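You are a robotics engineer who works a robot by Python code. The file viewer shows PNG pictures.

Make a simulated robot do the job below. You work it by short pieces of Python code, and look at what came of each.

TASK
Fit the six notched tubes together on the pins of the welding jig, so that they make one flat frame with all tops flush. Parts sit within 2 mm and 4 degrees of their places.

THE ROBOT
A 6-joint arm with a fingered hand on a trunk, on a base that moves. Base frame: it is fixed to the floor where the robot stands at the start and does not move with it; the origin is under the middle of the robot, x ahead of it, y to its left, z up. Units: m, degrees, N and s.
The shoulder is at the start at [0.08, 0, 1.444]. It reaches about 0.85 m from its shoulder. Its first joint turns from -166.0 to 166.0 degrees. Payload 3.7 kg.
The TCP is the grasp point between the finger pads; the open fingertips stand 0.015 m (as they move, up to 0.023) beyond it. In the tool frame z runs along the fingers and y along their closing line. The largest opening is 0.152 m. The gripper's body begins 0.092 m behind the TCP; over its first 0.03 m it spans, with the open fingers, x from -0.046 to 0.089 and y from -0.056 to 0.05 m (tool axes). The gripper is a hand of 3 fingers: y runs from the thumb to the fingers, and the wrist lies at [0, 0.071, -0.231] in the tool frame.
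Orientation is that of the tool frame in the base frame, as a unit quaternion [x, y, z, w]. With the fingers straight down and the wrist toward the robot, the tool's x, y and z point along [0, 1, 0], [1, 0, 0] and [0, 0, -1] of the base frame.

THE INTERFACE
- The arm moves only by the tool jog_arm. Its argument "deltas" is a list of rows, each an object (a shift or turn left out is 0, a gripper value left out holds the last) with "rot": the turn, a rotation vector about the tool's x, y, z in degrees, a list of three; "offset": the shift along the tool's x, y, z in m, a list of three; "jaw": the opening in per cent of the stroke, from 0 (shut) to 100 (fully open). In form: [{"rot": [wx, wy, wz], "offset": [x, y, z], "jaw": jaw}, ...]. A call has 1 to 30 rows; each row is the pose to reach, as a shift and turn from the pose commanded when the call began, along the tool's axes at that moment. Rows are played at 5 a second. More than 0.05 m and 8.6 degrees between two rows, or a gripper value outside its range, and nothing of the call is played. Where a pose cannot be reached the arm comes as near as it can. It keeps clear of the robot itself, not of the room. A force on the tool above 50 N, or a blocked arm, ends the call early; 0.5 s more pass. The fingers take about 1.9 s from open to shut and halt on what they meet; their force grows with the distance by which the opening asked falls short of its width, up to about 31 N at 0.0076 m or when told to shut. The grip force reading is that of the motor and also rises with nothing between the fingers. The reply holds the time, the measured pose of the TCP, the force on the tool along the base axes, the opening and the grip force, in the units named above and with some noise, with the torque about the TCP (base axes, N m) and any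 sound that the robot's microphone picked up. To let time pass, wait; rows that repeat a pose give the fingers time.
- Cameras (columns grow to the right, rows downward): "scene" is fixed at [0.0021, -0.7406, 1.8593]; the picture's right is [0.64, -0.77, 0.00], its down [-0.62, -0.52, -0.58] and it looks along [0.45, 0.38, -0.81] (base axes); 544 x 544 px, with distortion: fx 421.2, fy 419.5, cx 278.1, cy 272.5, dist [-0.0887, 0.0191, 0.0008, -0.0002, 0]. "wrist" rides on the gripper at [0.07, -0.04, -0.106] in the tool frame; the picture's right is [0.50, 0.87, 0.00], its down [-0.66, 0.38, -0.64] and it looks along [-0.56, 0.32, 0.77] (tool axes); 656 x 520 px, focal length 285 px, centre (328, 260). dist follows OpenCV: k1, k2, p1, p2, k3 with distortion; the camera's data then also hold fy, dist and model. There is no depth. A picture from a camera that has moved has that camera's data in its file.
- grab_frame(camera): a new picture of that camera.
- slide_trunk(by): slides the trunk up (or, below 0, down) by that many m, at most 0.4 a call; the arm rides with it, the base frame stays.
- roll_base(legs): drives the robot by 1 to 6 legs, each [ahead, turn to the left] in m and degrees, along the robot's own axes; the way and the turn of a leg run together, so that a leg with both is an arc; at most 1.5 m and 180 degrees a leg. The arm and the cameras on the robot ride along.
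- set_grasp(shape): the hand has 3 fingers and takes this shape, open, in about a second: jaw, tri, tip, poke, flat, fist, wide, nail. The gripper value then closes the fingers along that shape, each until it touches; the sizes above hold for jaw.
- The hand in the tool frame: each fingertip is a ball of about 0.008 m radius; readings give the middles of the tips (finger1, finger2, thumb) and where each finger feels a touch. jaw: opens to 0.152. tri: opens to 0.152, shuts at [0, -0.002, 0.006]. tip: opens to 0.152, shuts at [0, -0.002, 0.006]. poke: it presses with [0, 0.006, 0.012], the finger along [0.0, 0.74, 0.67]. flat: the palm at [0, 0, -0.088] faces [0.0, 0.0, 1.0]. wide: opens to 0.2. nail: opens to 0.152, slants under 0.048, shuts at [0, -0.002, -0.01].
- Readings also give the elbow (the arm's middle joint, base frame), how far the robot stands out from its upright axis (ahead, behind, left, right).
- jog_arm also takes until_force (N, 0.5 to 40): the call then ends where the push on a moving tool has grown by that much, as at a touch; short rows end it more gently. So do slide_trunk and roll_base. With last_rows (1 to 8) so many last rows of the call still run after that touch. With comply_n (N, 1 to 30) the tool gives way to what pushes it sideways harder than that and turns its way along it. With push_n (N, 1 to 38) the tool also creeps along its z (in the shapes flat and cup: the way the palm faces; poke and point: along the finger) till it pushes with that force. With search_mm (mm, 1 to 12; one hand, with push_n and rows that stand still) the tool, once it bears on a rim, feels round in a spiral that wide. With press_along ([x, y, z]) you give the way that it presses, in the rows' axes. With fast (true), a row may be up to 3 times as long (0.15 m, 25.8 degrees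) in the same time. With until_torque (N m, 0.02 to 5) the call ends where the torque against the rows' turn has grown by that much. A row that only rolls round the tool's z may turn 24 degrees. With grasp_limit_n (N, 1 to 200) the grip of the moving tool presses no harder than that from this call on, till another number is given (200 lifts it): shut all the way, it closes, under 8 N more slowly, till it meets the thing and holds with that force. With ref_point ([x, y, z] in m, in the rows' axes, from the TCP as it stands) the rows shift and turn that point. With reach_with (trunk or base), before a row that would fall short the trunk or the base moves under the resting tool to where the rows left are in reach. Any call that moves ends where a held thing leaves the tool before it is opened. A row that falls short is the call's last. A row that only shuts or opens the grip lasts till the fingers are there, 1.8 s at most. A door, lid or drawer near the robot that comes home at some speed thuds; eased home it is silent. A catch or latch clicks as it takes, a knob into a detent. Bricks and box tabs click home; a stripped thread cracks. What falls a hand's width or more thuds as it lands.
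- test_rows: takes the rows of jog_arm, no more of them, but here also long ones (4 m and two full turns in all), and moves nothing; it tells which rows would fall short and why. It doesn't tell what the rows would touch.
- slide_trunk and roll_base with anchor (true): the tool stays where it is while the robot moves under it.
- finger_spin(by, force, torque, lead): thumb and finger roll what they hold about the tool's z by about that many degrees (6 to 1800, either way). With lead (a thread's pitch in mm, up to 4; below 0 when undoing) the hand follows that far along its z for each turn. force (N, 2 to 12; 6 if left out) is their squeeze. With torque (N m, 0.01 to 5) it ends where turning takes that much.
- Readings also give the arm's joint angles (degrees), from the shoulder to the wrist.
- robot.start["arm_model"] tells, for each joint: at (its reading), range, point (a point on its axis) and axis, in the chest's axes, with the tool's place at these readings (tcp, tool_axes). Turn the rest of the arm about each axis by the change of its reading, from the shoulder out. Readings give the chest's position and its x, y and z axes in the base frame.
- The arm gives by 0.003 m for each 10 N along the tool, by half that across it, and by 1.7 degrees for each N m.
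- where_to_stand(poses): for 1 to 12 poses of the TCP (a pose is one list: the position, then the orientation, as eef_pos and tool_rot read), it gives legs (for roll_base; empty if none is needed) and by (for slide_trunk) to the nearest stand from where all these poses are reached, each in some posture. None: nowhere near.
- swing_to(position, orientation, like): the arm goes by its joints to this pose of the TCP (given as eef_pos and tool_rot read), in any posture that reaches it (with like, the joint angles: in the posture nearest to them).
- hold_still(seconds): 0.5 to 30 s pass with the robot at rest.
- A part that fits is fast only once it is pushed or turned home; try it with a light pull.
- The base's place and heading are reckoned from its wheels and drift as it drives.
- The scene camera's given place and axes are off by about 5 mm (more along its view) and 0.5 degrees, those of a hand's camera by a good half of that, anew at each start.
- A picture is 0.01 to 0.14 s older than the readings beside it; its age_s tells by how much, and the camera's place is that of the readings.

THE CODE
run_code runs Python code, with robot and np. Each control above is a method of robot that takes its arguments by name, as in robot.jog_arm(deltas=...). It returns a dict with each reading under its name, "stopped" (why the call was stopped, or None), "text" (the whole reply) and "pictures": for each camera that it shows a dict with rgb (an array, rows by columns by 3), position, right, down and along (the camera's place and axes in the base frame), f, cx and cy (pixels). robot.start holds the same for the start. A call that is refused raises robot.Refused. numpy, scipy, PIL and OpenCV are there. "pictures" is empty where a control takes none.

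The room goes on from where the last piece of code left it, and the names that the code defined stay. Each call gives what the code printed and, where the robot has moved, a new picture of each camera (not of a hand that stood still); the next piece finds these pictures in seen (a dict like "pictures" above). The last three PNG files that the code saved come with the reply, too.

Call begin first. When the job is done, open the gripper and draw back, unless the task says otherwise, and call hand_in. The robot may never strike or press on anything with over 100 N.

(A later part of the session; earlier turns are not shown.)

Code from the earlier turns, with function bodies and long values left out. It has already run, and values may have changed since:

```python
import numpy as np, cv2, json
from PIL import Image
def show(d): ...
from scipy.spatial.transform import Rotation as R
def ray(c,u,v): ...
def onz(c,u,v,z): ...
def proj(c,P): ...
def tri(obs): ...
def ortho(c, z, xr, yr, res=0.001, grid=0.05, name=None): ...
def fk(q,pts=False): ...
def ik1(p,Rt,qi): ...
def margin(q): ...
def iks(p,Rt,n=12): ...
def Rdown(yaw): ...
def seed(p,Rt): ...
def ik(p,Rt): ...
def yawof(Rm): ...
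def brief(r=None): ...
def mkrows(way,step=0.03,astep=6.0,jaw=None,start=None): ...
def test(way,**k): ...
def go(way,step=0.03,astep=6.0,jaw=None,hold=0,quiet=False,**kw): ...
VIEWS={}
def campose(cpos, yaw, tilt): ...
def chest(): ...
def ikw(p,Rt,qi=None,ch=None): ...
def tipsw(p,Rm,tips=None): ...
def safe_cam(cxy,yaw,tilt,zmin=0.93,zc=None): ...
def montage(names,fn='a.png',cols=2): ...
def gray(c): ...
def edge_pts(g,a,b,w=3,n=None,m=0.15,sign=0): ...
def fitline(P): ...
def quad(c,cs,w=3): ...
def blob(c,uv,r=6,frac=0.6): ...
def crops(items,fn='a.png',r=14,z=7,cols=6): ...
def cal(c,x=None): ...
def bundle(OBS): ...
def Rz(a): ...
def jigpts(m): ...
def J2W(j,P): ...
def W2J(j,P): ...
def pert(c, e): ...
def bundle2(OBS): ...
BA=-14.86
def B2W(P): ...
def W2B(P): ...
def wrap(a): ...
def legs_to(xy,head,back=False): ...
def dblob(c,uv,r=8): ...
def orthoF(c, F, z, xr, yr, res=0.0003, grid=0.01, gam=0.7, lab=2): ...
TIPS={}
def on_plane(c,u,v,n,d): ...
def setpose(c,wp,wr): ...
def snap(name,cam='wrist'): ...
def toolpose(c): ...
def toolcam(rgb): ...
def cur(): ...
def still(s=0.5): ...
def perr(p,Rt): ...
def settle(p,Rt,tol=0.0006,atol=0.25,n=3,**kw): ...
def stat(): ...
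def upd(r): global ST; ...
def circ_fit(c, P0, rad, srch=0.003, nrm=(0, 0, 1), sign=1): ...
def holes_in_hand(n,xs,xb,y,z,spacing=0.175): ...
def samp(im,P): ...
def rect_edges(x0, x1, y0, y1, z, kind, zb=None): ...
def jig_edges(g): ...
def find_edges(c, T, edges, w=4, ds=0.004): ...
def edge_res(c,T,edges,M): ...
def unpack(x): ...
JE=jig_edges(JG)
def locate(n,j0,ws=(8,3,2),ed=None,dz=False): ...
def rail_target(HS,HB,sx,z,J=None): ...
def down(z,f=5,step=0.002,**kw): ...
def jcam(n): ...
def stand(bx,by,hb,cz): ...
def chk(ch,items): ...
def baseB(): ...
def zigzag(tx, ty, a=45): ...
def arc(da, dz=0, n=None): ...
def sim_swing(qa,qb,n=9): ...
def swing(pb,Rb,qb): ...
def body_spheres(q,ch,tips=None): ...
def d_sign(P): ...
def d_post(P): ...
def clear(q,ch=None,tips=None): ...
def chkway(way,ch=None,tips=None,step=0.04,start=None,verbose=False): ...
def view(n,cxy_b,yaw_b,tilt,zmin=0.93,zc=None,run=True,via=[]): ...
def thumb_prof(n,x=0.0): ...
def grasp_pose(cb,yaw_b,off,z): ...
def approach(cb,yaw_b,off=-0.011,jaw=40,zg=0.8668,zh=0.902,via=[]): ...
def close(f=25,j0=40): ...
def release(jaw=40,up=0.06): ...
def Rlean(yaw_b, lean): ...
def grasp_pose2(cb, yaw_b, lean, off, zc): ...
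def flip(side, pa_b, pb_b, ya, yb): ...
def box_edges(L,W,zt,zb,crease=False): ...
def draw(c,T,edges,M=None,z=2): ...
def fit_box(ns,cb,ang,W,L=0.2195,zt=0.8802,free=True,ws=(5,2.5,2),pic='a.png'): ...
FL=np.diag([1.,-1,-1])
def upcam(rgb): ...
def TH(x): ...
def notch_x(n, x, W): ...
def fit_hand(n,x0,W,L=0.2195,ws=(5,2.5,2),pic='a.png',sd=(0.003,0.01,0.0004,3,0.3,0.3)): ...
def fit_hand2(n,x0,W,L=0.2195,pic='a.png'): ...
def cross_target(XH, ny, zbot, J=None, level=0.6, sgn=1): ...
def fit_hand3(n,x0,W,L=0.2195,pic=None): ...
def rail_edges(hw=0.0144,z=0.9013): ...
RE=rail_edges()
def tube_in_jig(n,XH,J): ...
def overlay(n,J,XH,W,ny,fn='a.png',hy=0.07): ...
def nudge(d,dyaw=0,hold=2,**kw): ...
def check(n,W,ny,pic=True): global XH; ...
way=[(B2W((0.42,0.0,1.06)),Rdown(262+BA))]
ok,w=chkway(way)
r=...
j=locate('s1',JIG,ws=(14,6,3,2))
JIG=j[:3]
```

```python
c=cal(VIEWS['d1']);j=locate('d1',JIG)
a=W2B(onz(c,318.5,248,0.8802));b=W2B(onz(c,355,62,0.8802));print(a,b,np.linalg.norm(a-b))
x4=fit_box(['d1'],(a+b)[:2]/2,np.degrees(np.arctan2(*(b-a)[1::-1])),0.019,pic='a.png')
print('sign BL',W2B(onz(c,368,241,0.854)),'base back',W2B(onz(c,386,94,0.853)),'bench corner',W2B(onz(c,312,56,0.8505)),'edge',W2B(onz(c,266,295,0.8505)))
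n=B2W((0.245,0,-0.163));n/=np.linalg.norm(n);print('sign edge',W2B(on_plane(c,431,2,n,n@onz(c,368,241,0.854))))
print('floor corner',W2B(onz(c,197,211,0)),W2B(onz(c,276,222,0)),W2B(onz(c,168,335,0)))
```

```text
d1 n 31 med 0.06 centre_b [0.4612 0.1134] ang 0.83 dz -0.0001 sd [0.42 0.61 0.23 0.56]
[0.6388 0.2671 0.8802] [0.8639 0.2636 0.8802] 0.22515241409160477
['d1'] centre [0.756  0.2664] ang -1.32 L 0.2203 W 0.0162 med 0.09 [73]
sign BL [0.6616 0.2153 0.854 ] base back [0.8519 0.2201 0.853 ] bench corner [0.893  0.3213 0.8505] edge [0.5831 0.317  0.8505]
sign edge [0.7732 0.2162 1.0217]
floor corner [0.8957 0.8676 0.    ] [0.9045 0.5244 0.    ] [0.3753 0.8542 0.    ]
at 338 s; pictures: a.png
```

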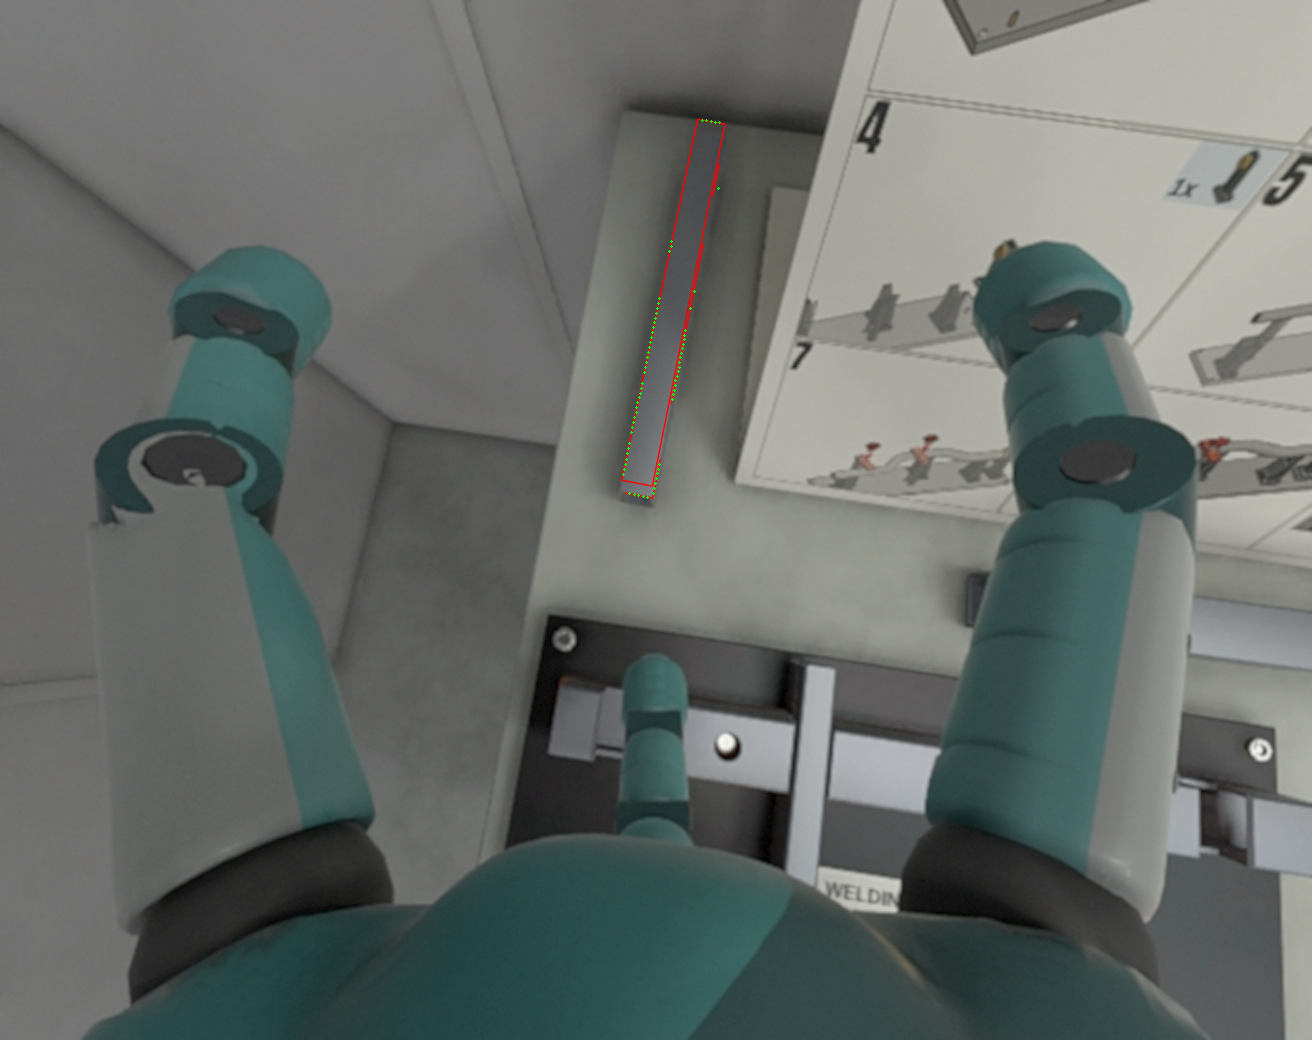

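```python
JIG=(JIG+j[:3])/2
C3=np.array([0.8075,-0.5506])
for st in [(0.22,-0.10,-30),(0.23,-0.09,-35),(0.20,-0.13,-30),(0.25,-0.09,-35)]:
  print(st,'leg gap',np.hypot(st[0]-0.407,st[1]+0.378)-0.268-0.025)
  for lean in (0,4):
    pg,Rg=grasp_pose2(C3,183,lean,-0.014,0.868)
    for cz in (1.28,1.24,1.20):
        ch=stand(*st,cz);q,e=ikw(pg,Rg,ch=ch);print('  ',lean,cz,np.round(q),'%.4f'%e,{k:v[1] for k,v in clear(q,ch,TIPS[50]).items()})
```

```text
(0.22, -0.1, -30) leg gap 0.04204178843839764
   0 1.28 [ 14.  67.   0.  13.  35. -54. 119.] 0.0126 {'sign': 0.252, 'post': 0.12, 'bench': 0.041}
   0 1.24 [ 14.  71.   0.  13.  33. -58. 122.] 0.0056 {'sign': 0.248, 'post': 0.113, 'bench': 0.04}
   0 1.2 [ 14.  75.   0.  13.  32. -63. 125.] 0.0005 {'sign': 0.244, 'post': 0.107, 'bench': 0.039}
   4 1.28 [ 15.  67.   0.  13.  40. -53. 115.] 0.0067 {'sign': 0.258, 'post': 0.11, 'bench': 0.039}
   4 1.24 [ 15.  68.   0.  20.  36. -60. 122.] 0.0000 {'sign': 0.249, 'post': 0.097, 'bench': 0.038}
   4 1.2 [ 15.  66.   0.  34.  33. -70. 129.] 0.0000 {'sign': 0.235, 'post': 0.083, 'bench': 0.038}
(0.23, -0.09, -35) leg gap 0.04504289668620461
   0 1.28 [  9.  67.   0.  13.  35. -54. 118.] 0.0115 {'sign': 0.25, 'post': 0.122, 'bench': 0.041}
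   0 1.24 [  9.  71.   0.  13.  33. -59. 122.] 0.0045 {'sign': 0.246, 'post': 0.115, 'bench': 0.04}
   0 1.2 [  9.  72.   0.  20.  31. -66. 126.] 0.0000 {'sign': 0.238, 'post': 0.104, 'bench': 0.039}
   4 1.28 [ 11.  67.   0.  13.  40. -54. 115.] 0.0057 {'sign': 0.256, 'post': 0.112, 'bench': 0.039}
   4 1.24 [ 11.  66.   0.  24.  36. -63. 122.] 0.0000 {'sign': 0.245, 'post': 0.096, 'bench': 0.038}
   4 1.2 [ 11.  65.   0.  35.  33. -71. 129.] 0.0000 {'sign': 0.23, 'post': 0.084, 'bench': 0.038}
(0.2, -0.13, -30) leg gap 0.030037149566423692
   0 1.28 [ 10.  67.   0.  13.  33. -52. 123.] 0.0092 {'sign': 0.262, 'post': 0.11, 'bench': 0.041}
   0 1.24 [ 10.  71.   0.  13.  32. -57. 126.] 0.0022 {'sign': 0.258, 'post': 0.104, 'bench': 0.039}
   0 1.2 [ 10.  69.   0.  27.  28. -68. 133.] 0.0000 {'sign': 0.245, 'post': 0.087, 'bench': 0.039}
   4 1.28 [ 11.  67.   0.  13.  38. -52. 119.] 0.0028 {'sign': 0.268, 'post': 0.101, 'bench': 0.038}
   4 1.24 [ 11.  63.   0.  31.  33. -63. 129.] 0.0000 {'sign': 0.252, 'post': 0.079, 'bench': 0.038}
   4 1.2 [ 11.  63.   0.  39.  31. -71. 134.] 0.0000 {'sign': 0.242, 'post': 0.07, 'bench': 0.038}
(0.25, -0.09, -35) leg gap 0.03501371922527876
   0 1.28 [ 11.  67.   0.  13.  35. -57. 118.] 0.0022 {'sign': 0.247, 'post': 0.125, 'bench': 0.039}
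   0 1.24 [ 11.  63.   0.  31.  31. -69. 126.] 0.0000 {'sign': 0.232, 'post': 0.105, 'bench': 0.039}
   0 1.2 [ 11.  64.   0.  39.  30. -76. 131.] 0.0000 {'sign': 0.214, 'post': 0.097, 'bench': 0.039}
   4 1.28 [ 12.  60.   0.  28.  37. -62. 120.] 0.0000 {'sign': 0.243, 'post': 0.102, 'bench': 0.038}
   4 1.24 [ 12.  59.   0.  40.  34. -71. 127.] 0.0000 {'sign': 0.227, 'post': 0.09, 'bench': 0.038}
   4 1.2 [ 12.  60.   0.  46.  33. -77. 131.] 0.0000 {'sign': 0.211, 'post': 0.085, 'bench': 0.038}
at 338 s; pictures: none, as the robot has not moved
```

```python
upd(robot.jog_arm(deltas=[{'jaw':70}]))
way=[(B2W((0.48,0.24,1.01)),Rdown(265+BA)),(B2W((0.32,0.32,1.0)),Rdown(310+BA)),(B2W((0.16,0.36,0.97)),Rdown(345+BA))]
ok,w=chkway(way)
if ok:
    go(way,hold=2,quiet=True);upd(robot.jog_arm(deltas=[{'jaw':100}]));still();c=cal(snap('u1'));stat()
    Image.fromarray(cv2.resize((255*(c['rgb']/255.)**0.6).astype(np.uint8),None,fx=2,fy=2,interpolation=cv2.INTER_CUBIC)).save('a.png')
```

```text
path: margin 8 err 0.0000 {'sign': ('finger', 0.132), 'post': ('upper', 0.491), 'bench': ('upper', 0.123)} end q [ -78.   26.    0.   89.   42. -107.  109.]
B pos [0.1591 0.36   0.9724] yaw_b 345.26 z_b [-0.0002  0.0064 -1.    ] F_b [ 0.2 -0.1  0.1] T_b [-0.04 -0.    0.  ] gap 0.1519 gf 0.1 tips [[0.073, 0.0419, 0.0071], [-0.0732, 0.041, 0.0062], [0.0, -0.0847, 0.0061]] {} None
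at 347 s; pictures: scene, wrist, a.png
```

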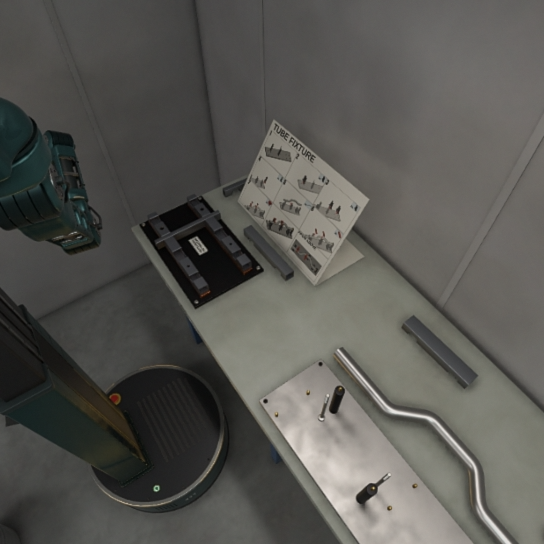

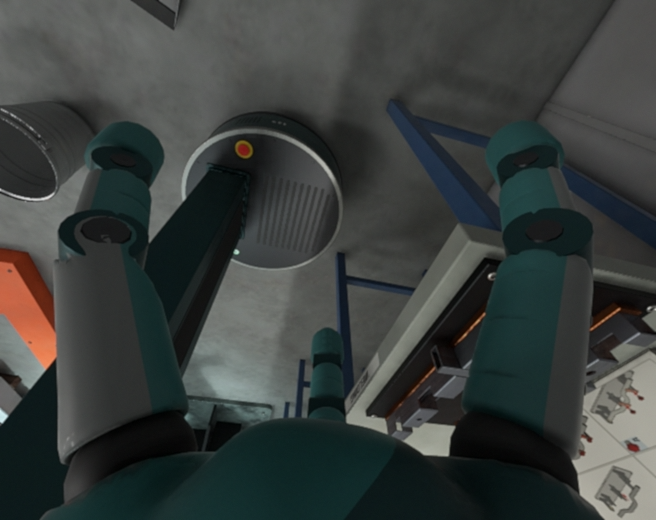

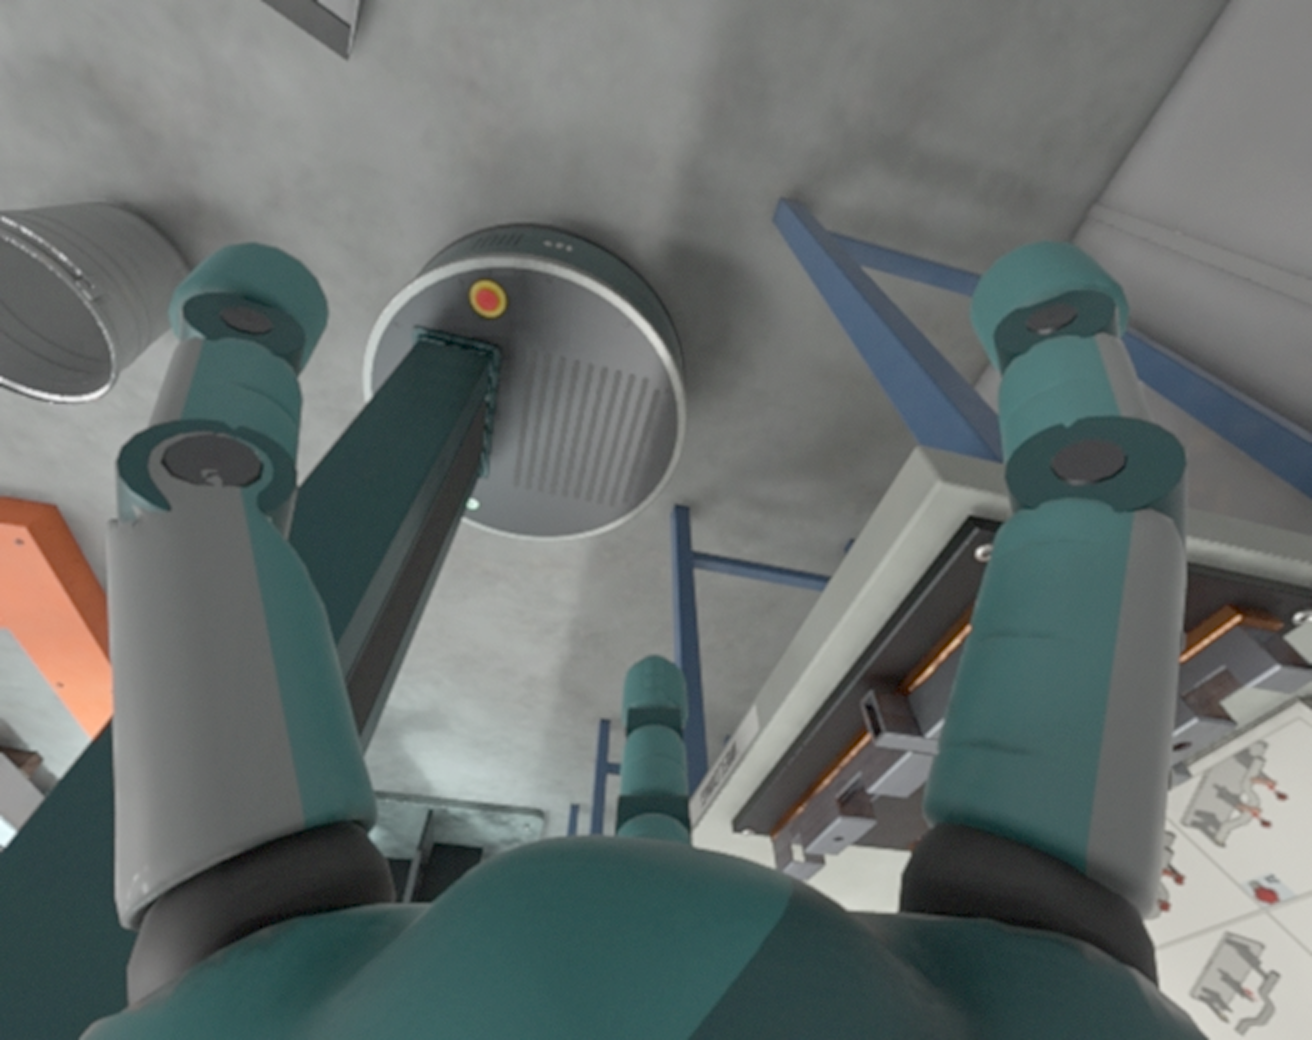

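```python
print('legs',[W2B(onz(c,*uv,0)) for uv in [(390,100),(398,101),(387,108),(337,253),(345,254)]])
print('column',[W2B(onz(c,*uv,0.24))-np.r_[baseB()[:2],0] for uv in [(248,176),(211,166),(241,236)]],'dustpan',W2B(onz(c,174,29,0)),'bucket',W2B(onz(c,93,132,0)),W2B(onz(c,55,190,0.3)))
upd(robot.jog_arm(deltas=[{'jaw':50}]))
way=[(B2W((0.32,0.30,1.03)),Rdown(300+BA)),(B2W((0.44,0.10,1.05)),Rdown(255+BA)),(B2W((0.47,-0.12,1.04)),Rdown(220+BA))]
ok,w=chkway(way)
if ok:
    go(way,quiet=True);print(baseB())
    r=upd(robot.roll_base(legs=[[0.12,0]]));print(baseB(),r['stopped']);stat()
```

```text
legs [array([0.3947, 0.3019, 0.    ]), array([0.422 , 0.3061, 0.    ]), array([0.3944, 0.2766, 0.    ]), array([ 0.4068, -0.3749,  0.    ]), array([ 0.446 , -0.3708,  0.    ])]
column [array([-0.0617,  0.1084,  0.24  ]), array([-0.172 ,  0.1114,  0.24  ]), array([-0.0661, -0.1256,  0.24  ])] dustpan [-0.2936  0.3088  0.    ] bucket [-0.5947 -0.0701  0.    ] [-0.5397 -0.137   0.3   ]
path: margin 1 err 0.0000 {'sign': ('finger', 0.227), 'post': ('finger', 0.327), 'bench': ('upper', 0.115)} end q [  17.   11.    0.  131.   36. -113.  146.]
at 349 s; pictures: scene, wrist
```

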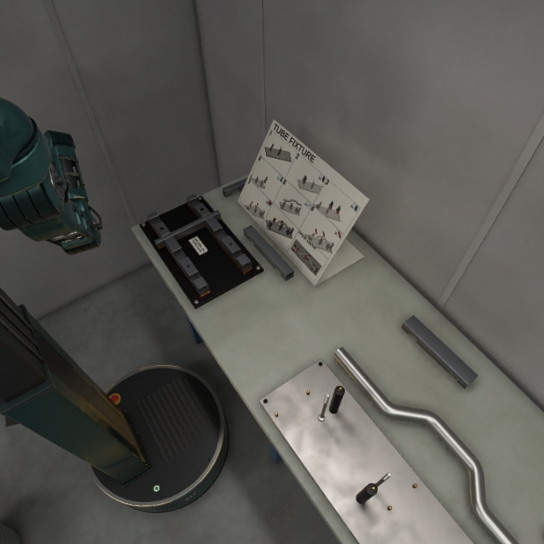

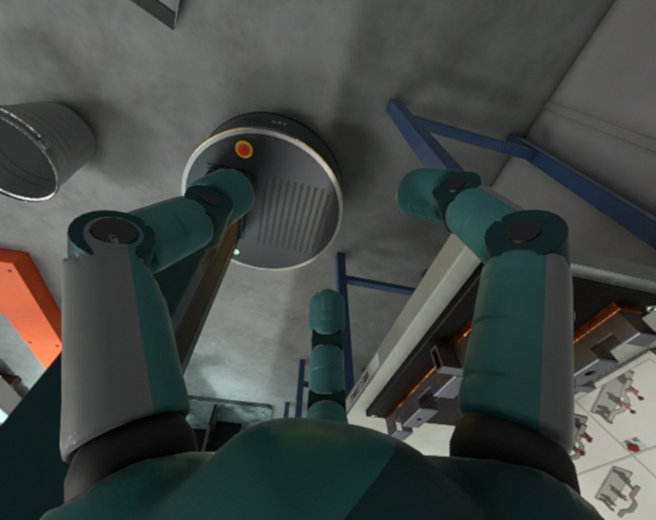

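```python
upd(robot.slide_trunk(by=float(1.465-chest()[0][2])))
way=[(B2W((0.32,0.30,1.03)),Rdown(300+BA)),(B2W((0.44,0.10,1.04)),Rdown(255+BA)),(B2W((0.46,-0.08,1.04)),Rdown(220+BA))]
ok,w=chkway(way)
if ok:
    go(way,quiet=True);print(baseB())
    r=upd(robot.roll_base(legs=[[0.13,0]]));print(baseB(),r['stopped'])
    if not r['stopped']:
        r=upd(robot.roll_base(legs=[[float(0.25-baseB()[0]),0],[0,float(-30-baseB()[2])]]));print(baseB(),r['stopped']);stat()
```

```text
path: margin 9 err 0.0000 {'sign': ('finger', 0.235), 'post': ('finger', 0.365), 'bench': ('upper', 0.155)} end q [   9.    3.    0.  129.   29. -101.  145.]
[ 0.0584 -0.0852  0.033 ]
[ 0.1867 -0.0854  0.0094] None
[  0.2543  -0.0844 -28.9771] None
B pos [ 0.6058 -0.2756  1.0409] yaw_b 190.66 z_b [-0.0044  0.0009 -1.    ] F_b [ 0.1 -0.6 -0.2] T_b [-0.01  0.02  0.  ] gap 0.0751 gf 0.0 tips [[0.0398, 0.0232, 0.0063], [-0.0399, 0.0229, 0.0054], [-0.0002, -0.0463, 0.0059]] {} None
at 360 s; pictures: scene, wrist
```

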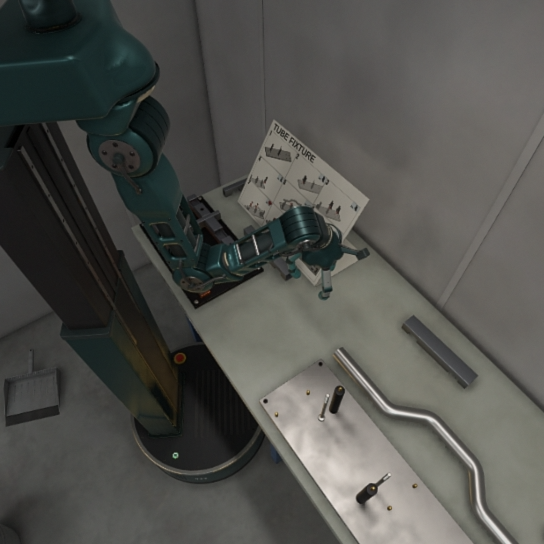

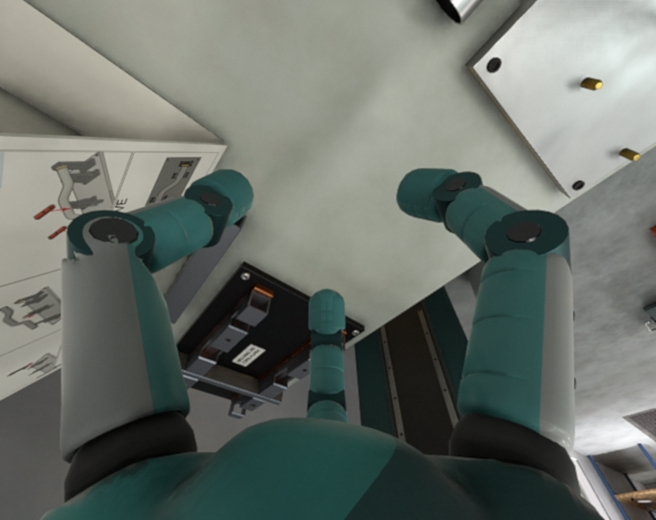

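```python
def d_sign(P):
    a=np.array([SIGNX(P[1]),0,0.853]);u=np.array([0.163,0,0.245]);L=np.linalg.norm(u);u/=L
    Q=a+u*np.clip((P-a)@u,0,L);Q[1]=np.clip(P[1],-0.212,0.216);return np.linalg.norm(P-Q)
SIGNX=lambda y:0.665-0.016*y
def clear(q,ch=None,tips=None):
    S=[(n,W2B(P),r) for n,P,r in body_spheres(q,ch or chest(),tips)]
    f=lambda L:(lambda m:(m[1],round(float(m[0]),3)))(min(L))
    return dict(sign=f([(d_sign(P)-r,n) for n,P,r in S]),post=f([(d_post(P)-r,n) for n,P,r in S]),bench=f([(P[2]-r-0.905,n) for n,P,r in S if n!='finger']),wall=f([(0.897-P[0]-r,n) for n,P,r in S]))
way=[(B2W((0.70,-0.43,1.07)),Rdown(185+BA))];ok,w=chkway(way)
if ok:
    go(way,quiet=True);upd(robot.slide_trunk(by=-0.10))
    way=[(B2W((0.74,-0.49,1.03)),Rlean(185,5))];ok,w=chkway(way)
    if ok:
        go(way,quiet=True);upd(robot.slide_trunk(by=-0.06));stat();print(chest()[0])
        view('e1',(0.80,-0.56),200,12,0.94,run=False)
```

```text
path: margin 14 err 0.0000 {'sign': ('finger', 0.126), 'post': ('finger', 0.179), 'bench': ('upper', 0.162), 'wall': ('finger', 0.122)} end q [ 17.  30.   0.  94.  30. -95. 140.]
path: margin 21 err 0.0000 {'sign': ('finger', 0.196), 'post': ('fore', 0.141), 'bench': ('upper', 0.132), 'wall': ('finger', 0.085)} end q [ 20.  43.   0.  80.  35. -92. 137.]
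B pos [ 0.7406 -0.49    0.9696] yaw_b 185.13 z_b [ 0.0853  0.0045 -0.9963] F_b [-0.  -0.2  0.3] T_b [0. 0. 0.] gap 0.0751 gf 0.1 tips [[0.0398, 0.0232, 0.0063], [-0.0399, 0.0229, 0.0054], [-0.0002, -0.0463, 0.0059]] {} None
[ 0.2242 -0.1469  1.3032]
e1 tcp_b [ 0.7567 -0.5232  0.9628]
path: margin 23 err 0.0000 {'sign': ('upper', 0.228), 'post': ('fore', 0.102), 'bench': ('upper', 0.111), 'wall': ('cam', 0.068)} end q [ 21.  45.   0.  73.  39. -90. 116.]
not run
at 366 s; pictures: scene, wrist
```

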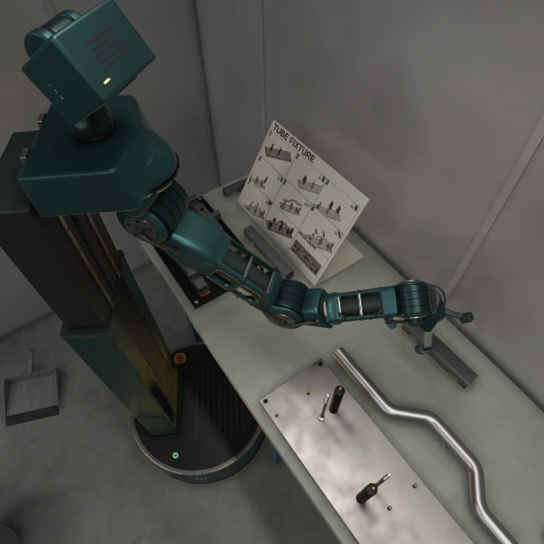

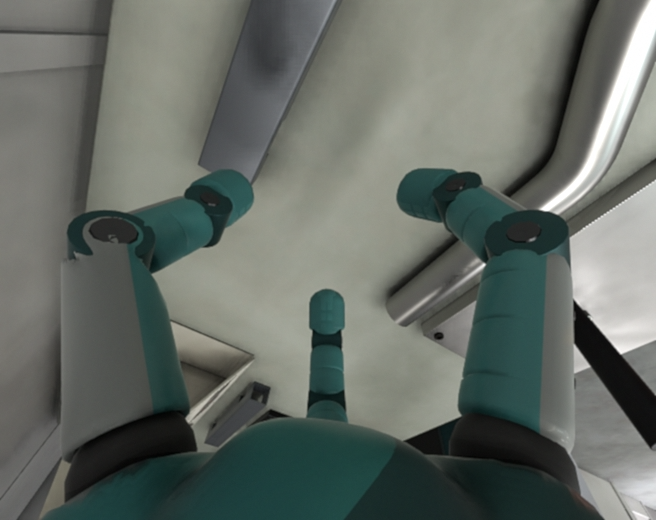

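```python
upd(robot.jog_arm(deltas=[{'jaw':100}]))
if view('e1',(0.795,-0.555),228,14,0.94):
    x3=fit_box(['e1'],C3,93,0.039,ws=(10,4,2,2))
    c=cal(VIEWS['e1'])
    upd(robot.jog_arm(deltas=[{'jaw':50}]*2))
    cp,cR=chest()
    for lean in (0,3):
        pg,Rg=grasp_pose2(x3[:2],x3[2]+90,lean,-0.015,0.868)
        for cz in (1.27,1.25,1.23):
            ch=(np.r_[cp[:2],cz],cR);q,e=ikw(pg,Rg,ch=ch);print('  ',lean,cz,np.round(q),'%.4f'%e,{k:v[1] for k,v in clear(q,ch).items()})
```

```text
e1 tcp_b [ 0.7436 -0.5437  0.974 ]
path: margin 12 err 0.0000 {'sign': ('finger', 0.219), 'post': ('fore', 0.086), 'bench': ('upper', 0.114), 'wall': ('finger', 0.064)} end q [  26.   56.    0.   53.   50. -103.   87.]
['e1'] centre [ 0.8153 -0.547 ] ang 93.19 L 0.2205 W 0.0385 med 0.06 [80]
   0 1.27 [ 18.  68.   0.  13.  35. -58. 117.] 0.0038 {'sign': 0.239, 'post': 0.131, 'bench': 0.04, 'wall': 0.024}
   0 1.25 [ 18.  70.   0.  13.  34. -60. 119.] 0.0004 {'sign': 0.238, 'post': 0.128, 'bench': 0.039, 'wall': 0.022}
   0 1.23 [ 18.  66.   0.  27.  32. -68. 125.] 0.0000 {'sign': 0.227, 'post': 0.115, 'bench': 0.039, 'wall': 0.022}
   3 1.27 [ 19.  66.   0.  19.  38. -60. 117.] 0.0000 {'sign': 0.241, 'post': 0.119, 'bench': 0.038, 'wall': 0.025}
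   3 1.25 [ 19.  63.   0.  30.  35. -66. 122.] 0.0000 {'sign': 0.231, 'post': 0.108, 'bench': 0.038, 'wall': 0.025}
   3 1.23 [ 19.  62.   0.  35.  34. -70. 125.] 0.0000 {'sign': 0.222, 'post': 0.103, 'bench': 0.038, 'wall': 0.025}
at 372 s; pictures: scene, wrist, a.png
```

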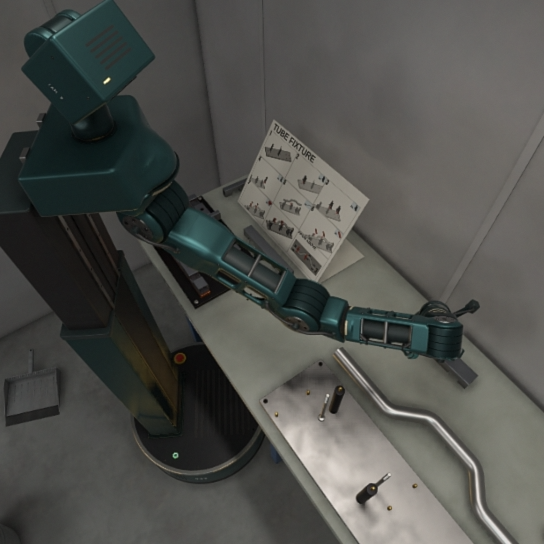

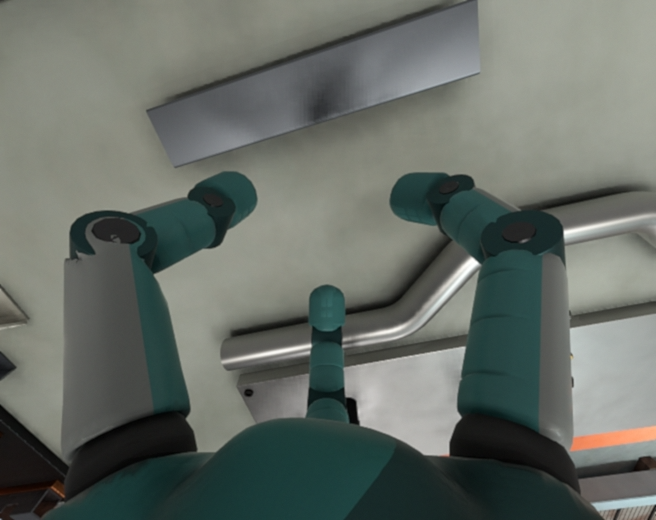

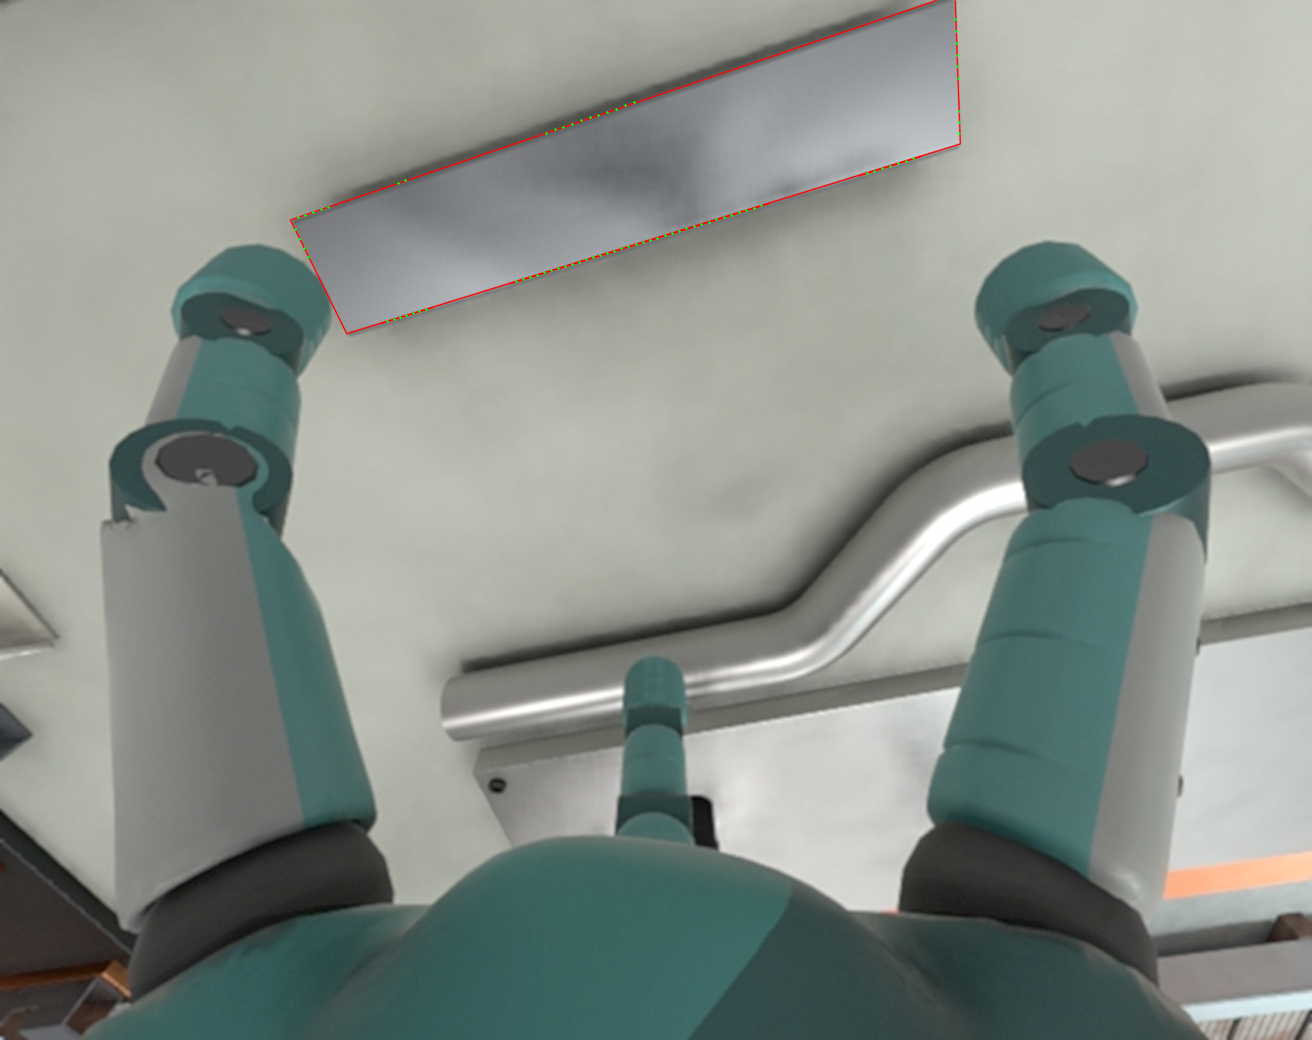

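```python
C3=x3[:2].copy();pg,Rg=grasp_pose2(C3,x3[2]+90,2,-0.013,0.868)
way=[(pg+B2W((-0.02,0.01,0.125)),Rg)];ok,w=chkway(way)
if ok:
    go(way,quiet=True);upd(robot.slide_trunk(by=float(1.225-chest()[0][2])));stat()
    ph=pg+[0,0,0.033];ok,w=chkway([(ph,Rg),(pg,Rg)])
    if ok:
        go([(ph,Rg)],step=0.008,hold=2,quiet=True);settle(ph,Rg,tol=0.0008,atol=0.3,n=2);still();snap('g11')
        r=go([(pg,Rg)],step=0.003,until_force=4.0,hold=1,quiet=True);still();stat();snap('g12');print(W2B(pg))
```

```text
path: margin 15 err 0.0000 {'sign': ('upper', 0.252), 'post': ('fore', 0.093), 'bench': ('wrist', 0.141), 'wall': ('finger', 0.042)} end q [ 19.  59.   0.  54.  32. -84. 134.]
B pos [ 0.7817 -0.5373  0.921 ] yaw_b 183.04 z_b [ 0.0392  0.0089 -0.9992] F_b [ 0.1  0.  -0.6] T_b [0.01 0.   0.02] gap 0.075 gf 0.1 tips [[0.0401, 0.0231, 0.006], [-0.0399, 0.0228, 0.0052], [0.0001, -0.0463, 0.0056]] {} None
path: margin 28 err 0.0000 {'sign': ('upper', 0.225), 'post': ('fore', 0.109), 'bench': ('wrist', 0.038), 'wall': ('finger', 0.021)} end q [ 18.  65.   0.  30.  34. -69. 125.]
settle err mm [ 0.2 -0.1  0.2] deg [ 0.13 -0.07  0.1 ] F [-0.6, 0.7, -0.9]
B pos [ 0.8035 -0.5474  0.8733] yaw_b 183.55 z_b [ 0.0341 -0.0002 -0.9994] F_b [-0.2  0.2 -0.2] T_b [-0.    0.01  0.03] gap 0.075 gf 0.2 tips [[0.0401, 0.0231, 0.006], [-0.0399, 0.0228, 0.0052], [0.0001, -0.0463, 0.0056]] {} None
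[ 0.8021 -0.5477  0.8735]
at 382 s; pictures: scene, wrist
```

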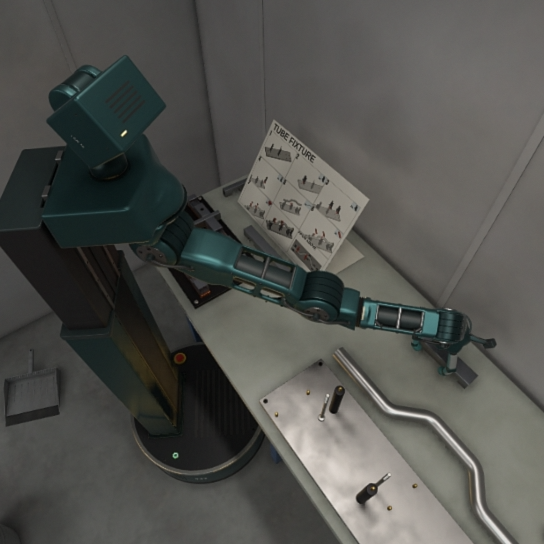

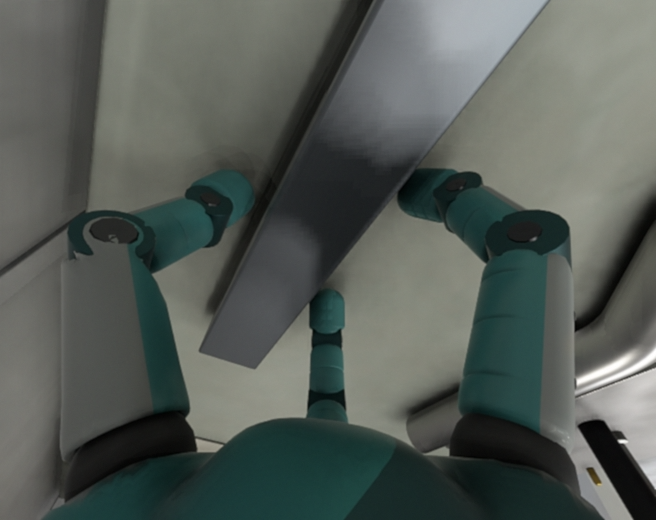

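```python
close(22,50);still();snap('g13');p,Rm=cur()
r=go([(p+[0,0,0.03],Rm)],step=0.005,hold=2,quiet=True);still();stat();snap('g14')
for n in ('g11','g12','g13'):
    p,Rm=toolpose(VIEWS[n]);P=FL@Rm.T@(B2W((*C3,0.8802))-p);E=R.from_matrix(FL@Rm.T@Rz(x3[2]+180+BA)).as_euler('ZYX',degrees=True);print(n,'bench fit in hand',np.round(P*1000,1),E)
    X0=np.r_[P,E];XH=fit_hand(n,X0+[0,0.003*(n=='g13'),0,0,0,0],0.0387,L=0.2203,ws=(9,4,2),pic=None,sd=(0.003,0.01,0.0004,3,0.2,0.2))
XH0=XH.copy();XH0[0]=X0[0]
XH=fit_hand3('g14',XH0,0.0387,pic='a.png')
```

```text
B pos [ 0.8044 -0.548   0.8737] yaw_b 183.55 z_b [ 0.0335 -0.0001 -0.9994] F_b [-0.7 -0.1  0. ] T_b [-0.01 -0.04  0.  ] gap 0.0532 gf 22.4 tips [[0.0185, 0.0106, 0.002], [-0.0193, 0.0115, 0.0019], [-0.0001, -0.0399, 0.0063]] {'touch': [[0.019, 0.0055, 0.0061], [-0.0191, 0.0052, 0.0059], [-0.0004, -0.0348, 0.0059]]} None
B pos [ 0.8045 -0.5479  0.9032] yaw_b 183.54 z_b [ 0.0336  0.0008 -0.9994] F_b [-0.1  0.2 -3.8] T_b [-0.01  0.08  0.  ] gap 0.0533 gf 21.8 tips [[0.0185, 0.0106, 0.002], [-0.0193, 0.0115, 0.0019], [-0.0001, -0.0399, 0.0063]] {'touch': [[0.0191, 0.0047, 0.006], [-0.0186, 0.0047, 0.0056], [-0.0007, -0.035, 0.0061]]} None
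g11 bench fit in hand [ -0.   12.7 -26.5] [ 0.1005  0.1214 -1.9253]
g11 xyz mm [  2.8  12.6 -24.4] yaw,pitch,roll [ 0.37  0.17 -1.86] med 0.11 185 notch [(np.float64(0.052), np.float64(1.0)), (np.float64(0.0817), np.float64(18.2))]
g12 bench fit in hand [ 0.3 12.   6.5] [-0.3564  0.1176 -1.9502]
g12 xyz mm [ 0.6 12.3  7.1] yaw,pitch,roll [-0.14  0.23 -1.92] med 0.12 180 notch [(np.float64(0.0525), np.float64(2.4)), (np.float64(0.0829), np.float64(14.1))]
g13 bench fit in hand [-0.3 11.2  6.2] [-0.3585  0.1191 -1.9199]
g13 xyz mm [ 2.1 16.3  7.7] yaw,pitch,roll [ 0.22  0.23 -1.88] med 0.13 160 notch [(np.float64(0.0513), np.float64(1.7)), (np.float64(0.0817), np.float64(0.0))]
g14 xyz mm [-0.3 15.9  7. ] yaw,pitch,roll [ 0.19  0.18 -2.37] med 0.07 161
at 389 s; pictures: scene, wrist, a.png
```

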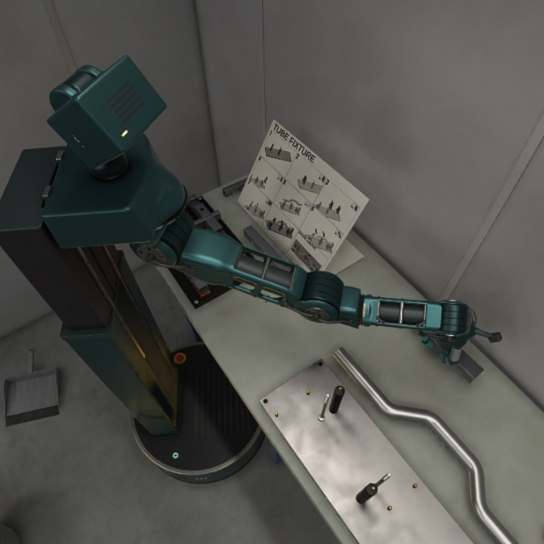

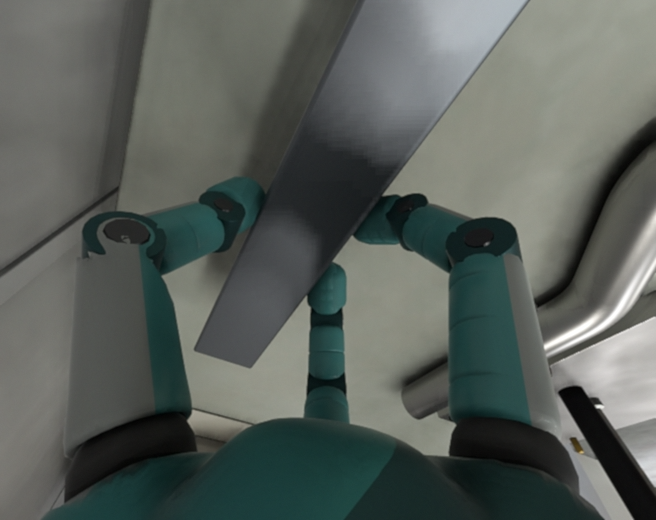

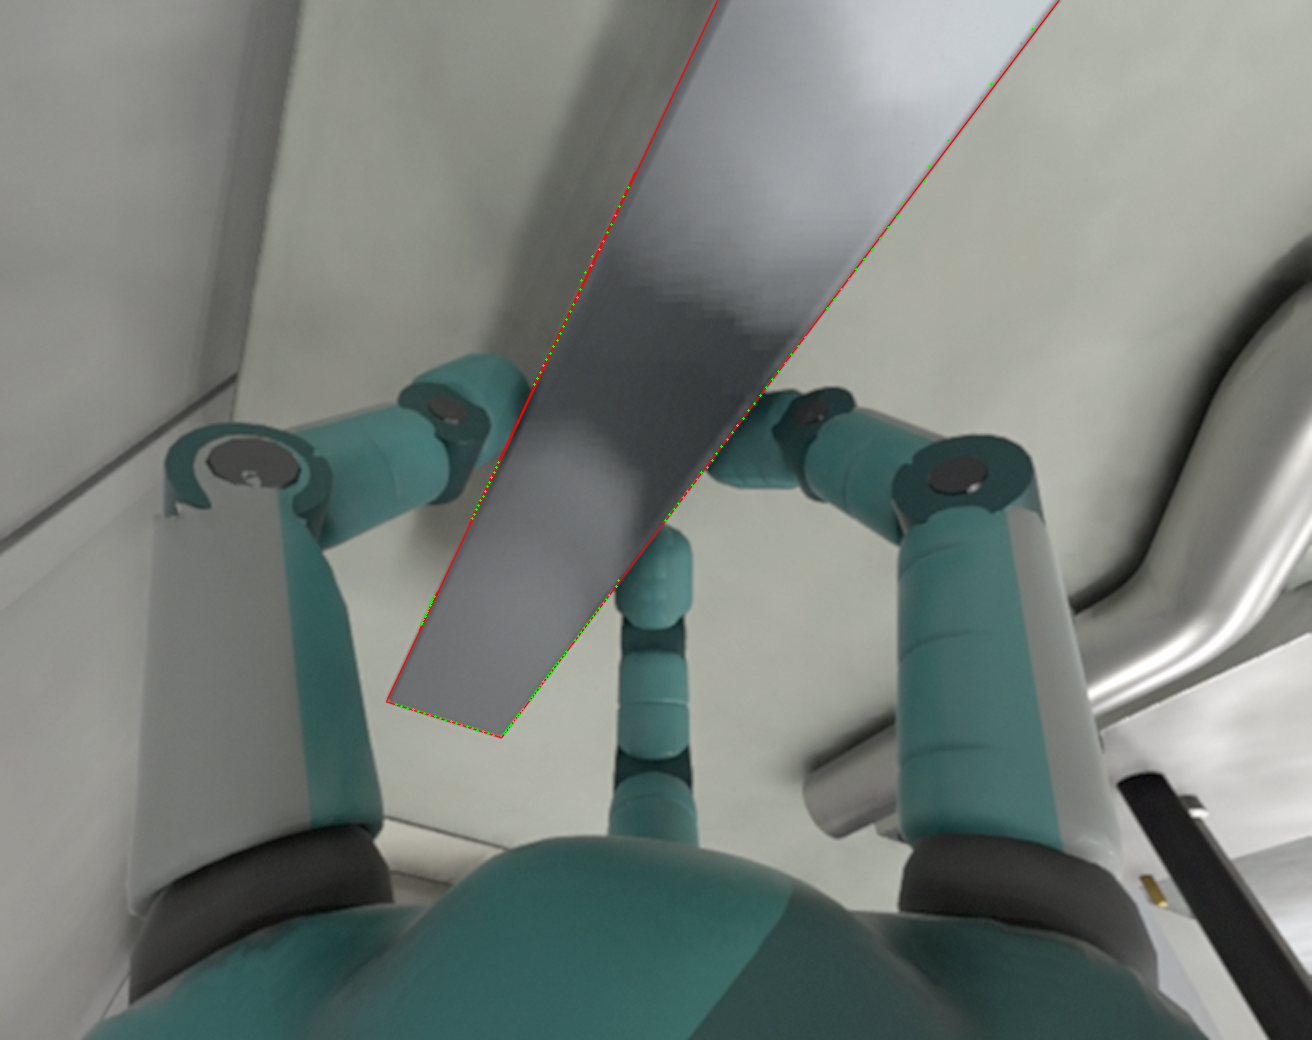

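```python
XH[0]=0.0;XH[2]=0.0067;XH[5]=-2.1;XH3=XH.copy()
p,Rm=cur();go([(p+B2W((-0.02,0.01,0.02)),Rm)],step=0.008,quiet=True)
upd(robot.slide_trunk(by=0.13));stat()
way=[(B2W((0.66,-0.39,0.97)),Rlean(190,2))];ok,w=chkway(way)
if ok:
    go(way,step=0.015,quiet=True);upd(robot.slide_trunk(by=float(1.45-chest()[0][2])))
    way=[(B2W((0.64,-0.34,0.99)),Rlean(205,2))];ok,w=chkway(way)
    if ok:
        go(way,step=0.015,quiet=True);stat()
        r=upd(robot.roll_base(legs=[[-0.23,0]]));print(baseB(),r['stopped']);stat()
```

```text
B pos [ 0.7845 -0.5372  1.0517] yaw_b 183.56 z_b [ 0.0326 -0.     -0.9995] F_b [ 0.5 -0.1 -3.9] T_b [0.04 0.01 0.04] gap 0.0537 gf 22.4 tips [[0.0185, 0.0106, 0.002], [-0.0193, 0.0115, 0.0019], [-0.0001, -0.0399, 0.0063]] {'touch': [[0.0183, 0.0055, 0.0064], [-0.019, 0.005, 0.006], [0.0009, -0.0354, 0.0061]]} None
path: margin 12 err 0.0000 {'sign': ('finger', 0.161), 'post': ('fore', 0.14), 'bench': ('upper', 0.082), 'wall': ('finger', 0.061)} end q [  18.   22.    0.  109.   35. -103.  140.]
path: margin 14 err 0.0000 {'sign': ('finger', 0.117), 'post': ('finger', 0.171), 'bench': ('upper', 0.154), 'wall': ('cam', 0.162)} end q [ 17.  12.   0. 107.  40. -99. 123.]
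B pos [ 0.6408 -0.3391  0.9925] yaw_b 205.11 z_b [ 0.0338  0.014  -0.9993] F_b [ 0.  -0.1 -4.3] T_b [-0.01  0.03  0.  ] gap 0.0538 gf 22.2 tips [[0.0185, 0.0106, 0.002], [-0.0193, 0.0115, 0.0019], [-0.0001, -0.0399, 0.0063]] {'touch': [[0.0188, 0.0054, 0.0053], [-0.0193, 0.0043, 0.0062], [-0.0003, -0.0348, 0.0066]]} None
[  0.0491   0.0272 -28.7705] None
B pos [ 0.4356 -0.2251  0.9925] yaw_b 205.18 z_b [ 0.0346  0.0132 -0.9993] F_b [ 1.3  0.2 -3.8] T_b [-0.03  0.04  0.  ] gap 0.0532 gf 21.8 tips [[0.0185, 0.0106, 0.002], [-0.0193, 0.0115, 0.0019], [-0.0001, -0.0399, 0.0063]] {'touch': [[0.0187, 0.005, 0.0057], [-0.0189, 0.0052, 0.0058], [-0.0002, -0.0349, 0.006]]} None
at 402 s; pictures: scene, wrist
```

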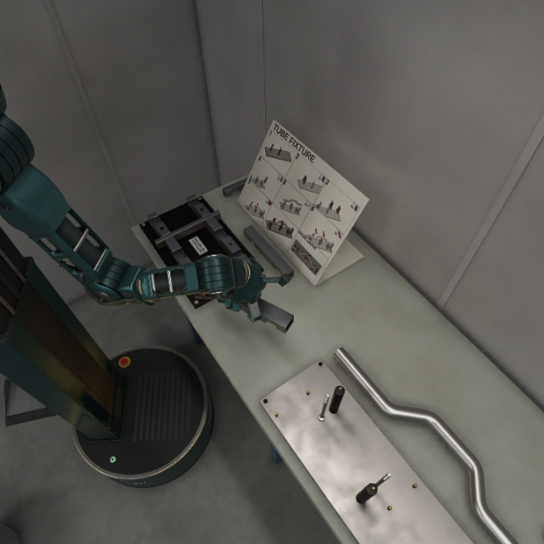

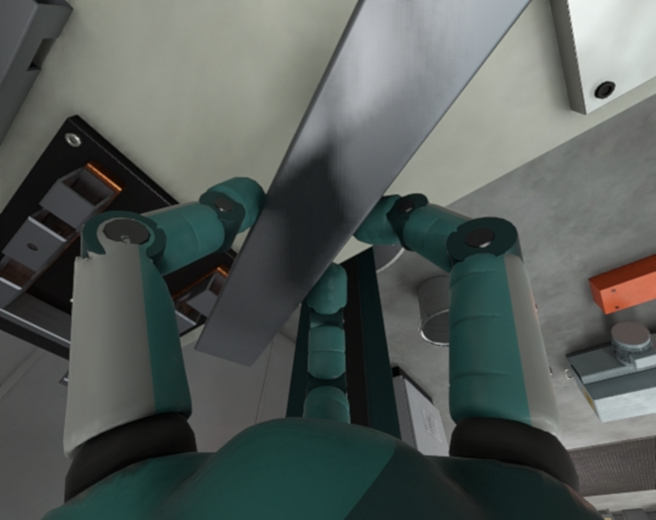

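```python
upd(robot.slide_trunk(by=float(1.465-chest()[0][2])))
way=[(B2W((0.48,-0.10,0.985)),Rlean(235,2)),(B2W((0.50,0.02,0.965)),Rlean(262,2))];ok,w=chkway(way)
if ok:
    go(way,step=0.015,astep=4,hold=2,quiet=True);still();snap('i6');js=[locate('i6',JIG,ws=(14,7,3,2))];js=[locate('i6',js[0],ws=(3,2),ed=JE+RE)]
    JIG=js[0][:3]
    XH=fit_hand3('i6',XH3,0.0387)
    pt,Rt=cross_target(XH,-0.030,0.925,level=1.0);ok,w=chkway([(pt,Rt),(pt-[0,0,0.055],Rt)])
    if ok:
        go([(pt,Rt)],step=0.012,hold=2,quiet=True);stat();check('i7',0.0387,-0.030)
```

```text
path: margin 11 err 0.0000 {'sign': ('finger', 0.171), 'post': ('finger', 0.252), 'bench': ('wrist', 0.13), 'wall': ('cam', 0.292)} end q [ -21.   14.    0.   95.   44. -104.  103.]
i6 n 58 med 0.03 centre_b [0.4577 0.1189] ang 1.29 dz -0.0000 sd [0.27 0.24 0.3  0.31]
i6 n 130 med 0.37 centre_b [0.4576 0.1187] ang 1.48 dz -0.0001 sd [0.2  0.2  0.12 0.31]
i6 xyz mm [ 0.  16.4  6.6] yaw,pitch,roll [ 0.2   0.3  -1.17] med 0.16 148
path: margin 11 err 0.0000 {'sign': ('finger', 0.162), 'post': ('fore', 0.453), 'bench': ('wrist', 0.057), 'wall': ('cam', 0.315)} end q [-30.   7.   0.  89.  41. -94.  94.]
B pos [0.4577 0.0724 0.9479] yaw_b 271.64 z_b [-0.0016  0.0187 -0.9998] F_b [ 0.   0.1 -3.8] T_b [-0.04 -0.    0.  ] gap 0.0529 gf 21.8 tips [[0.0182, 0.0103, 0.0023], [-0.0182, 0.0094, 0.0011], [-0.0001, -0.0399, 0.0063]] {'touch': [[0.0178, 0.0045, 0.0056], [-0.0179, 0.005, 0.0059], [0.0007, -0.0352, 0.006]]} None
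i7 xyz mm [ 0.  16.4  6.6] yaw,pitch,roll [ 0.25  0.3  -1.21] med 0.14 155
i7 n 140 med 0.34 centre_b [0.4575 0.1181] ang 1.47 dz -0.0001 sd [0.12 0.14 0.05 0.16]
tube bottom at the joints mm [ 68.9 -29.5 924.9] [-71.1 -30.5 925.8]
tube bottom at the joints mm [ 69.  -28.9 925. ] [-71.  -29.9 925.9]
at 410 s; pictures: scene, wrist, a.png
```

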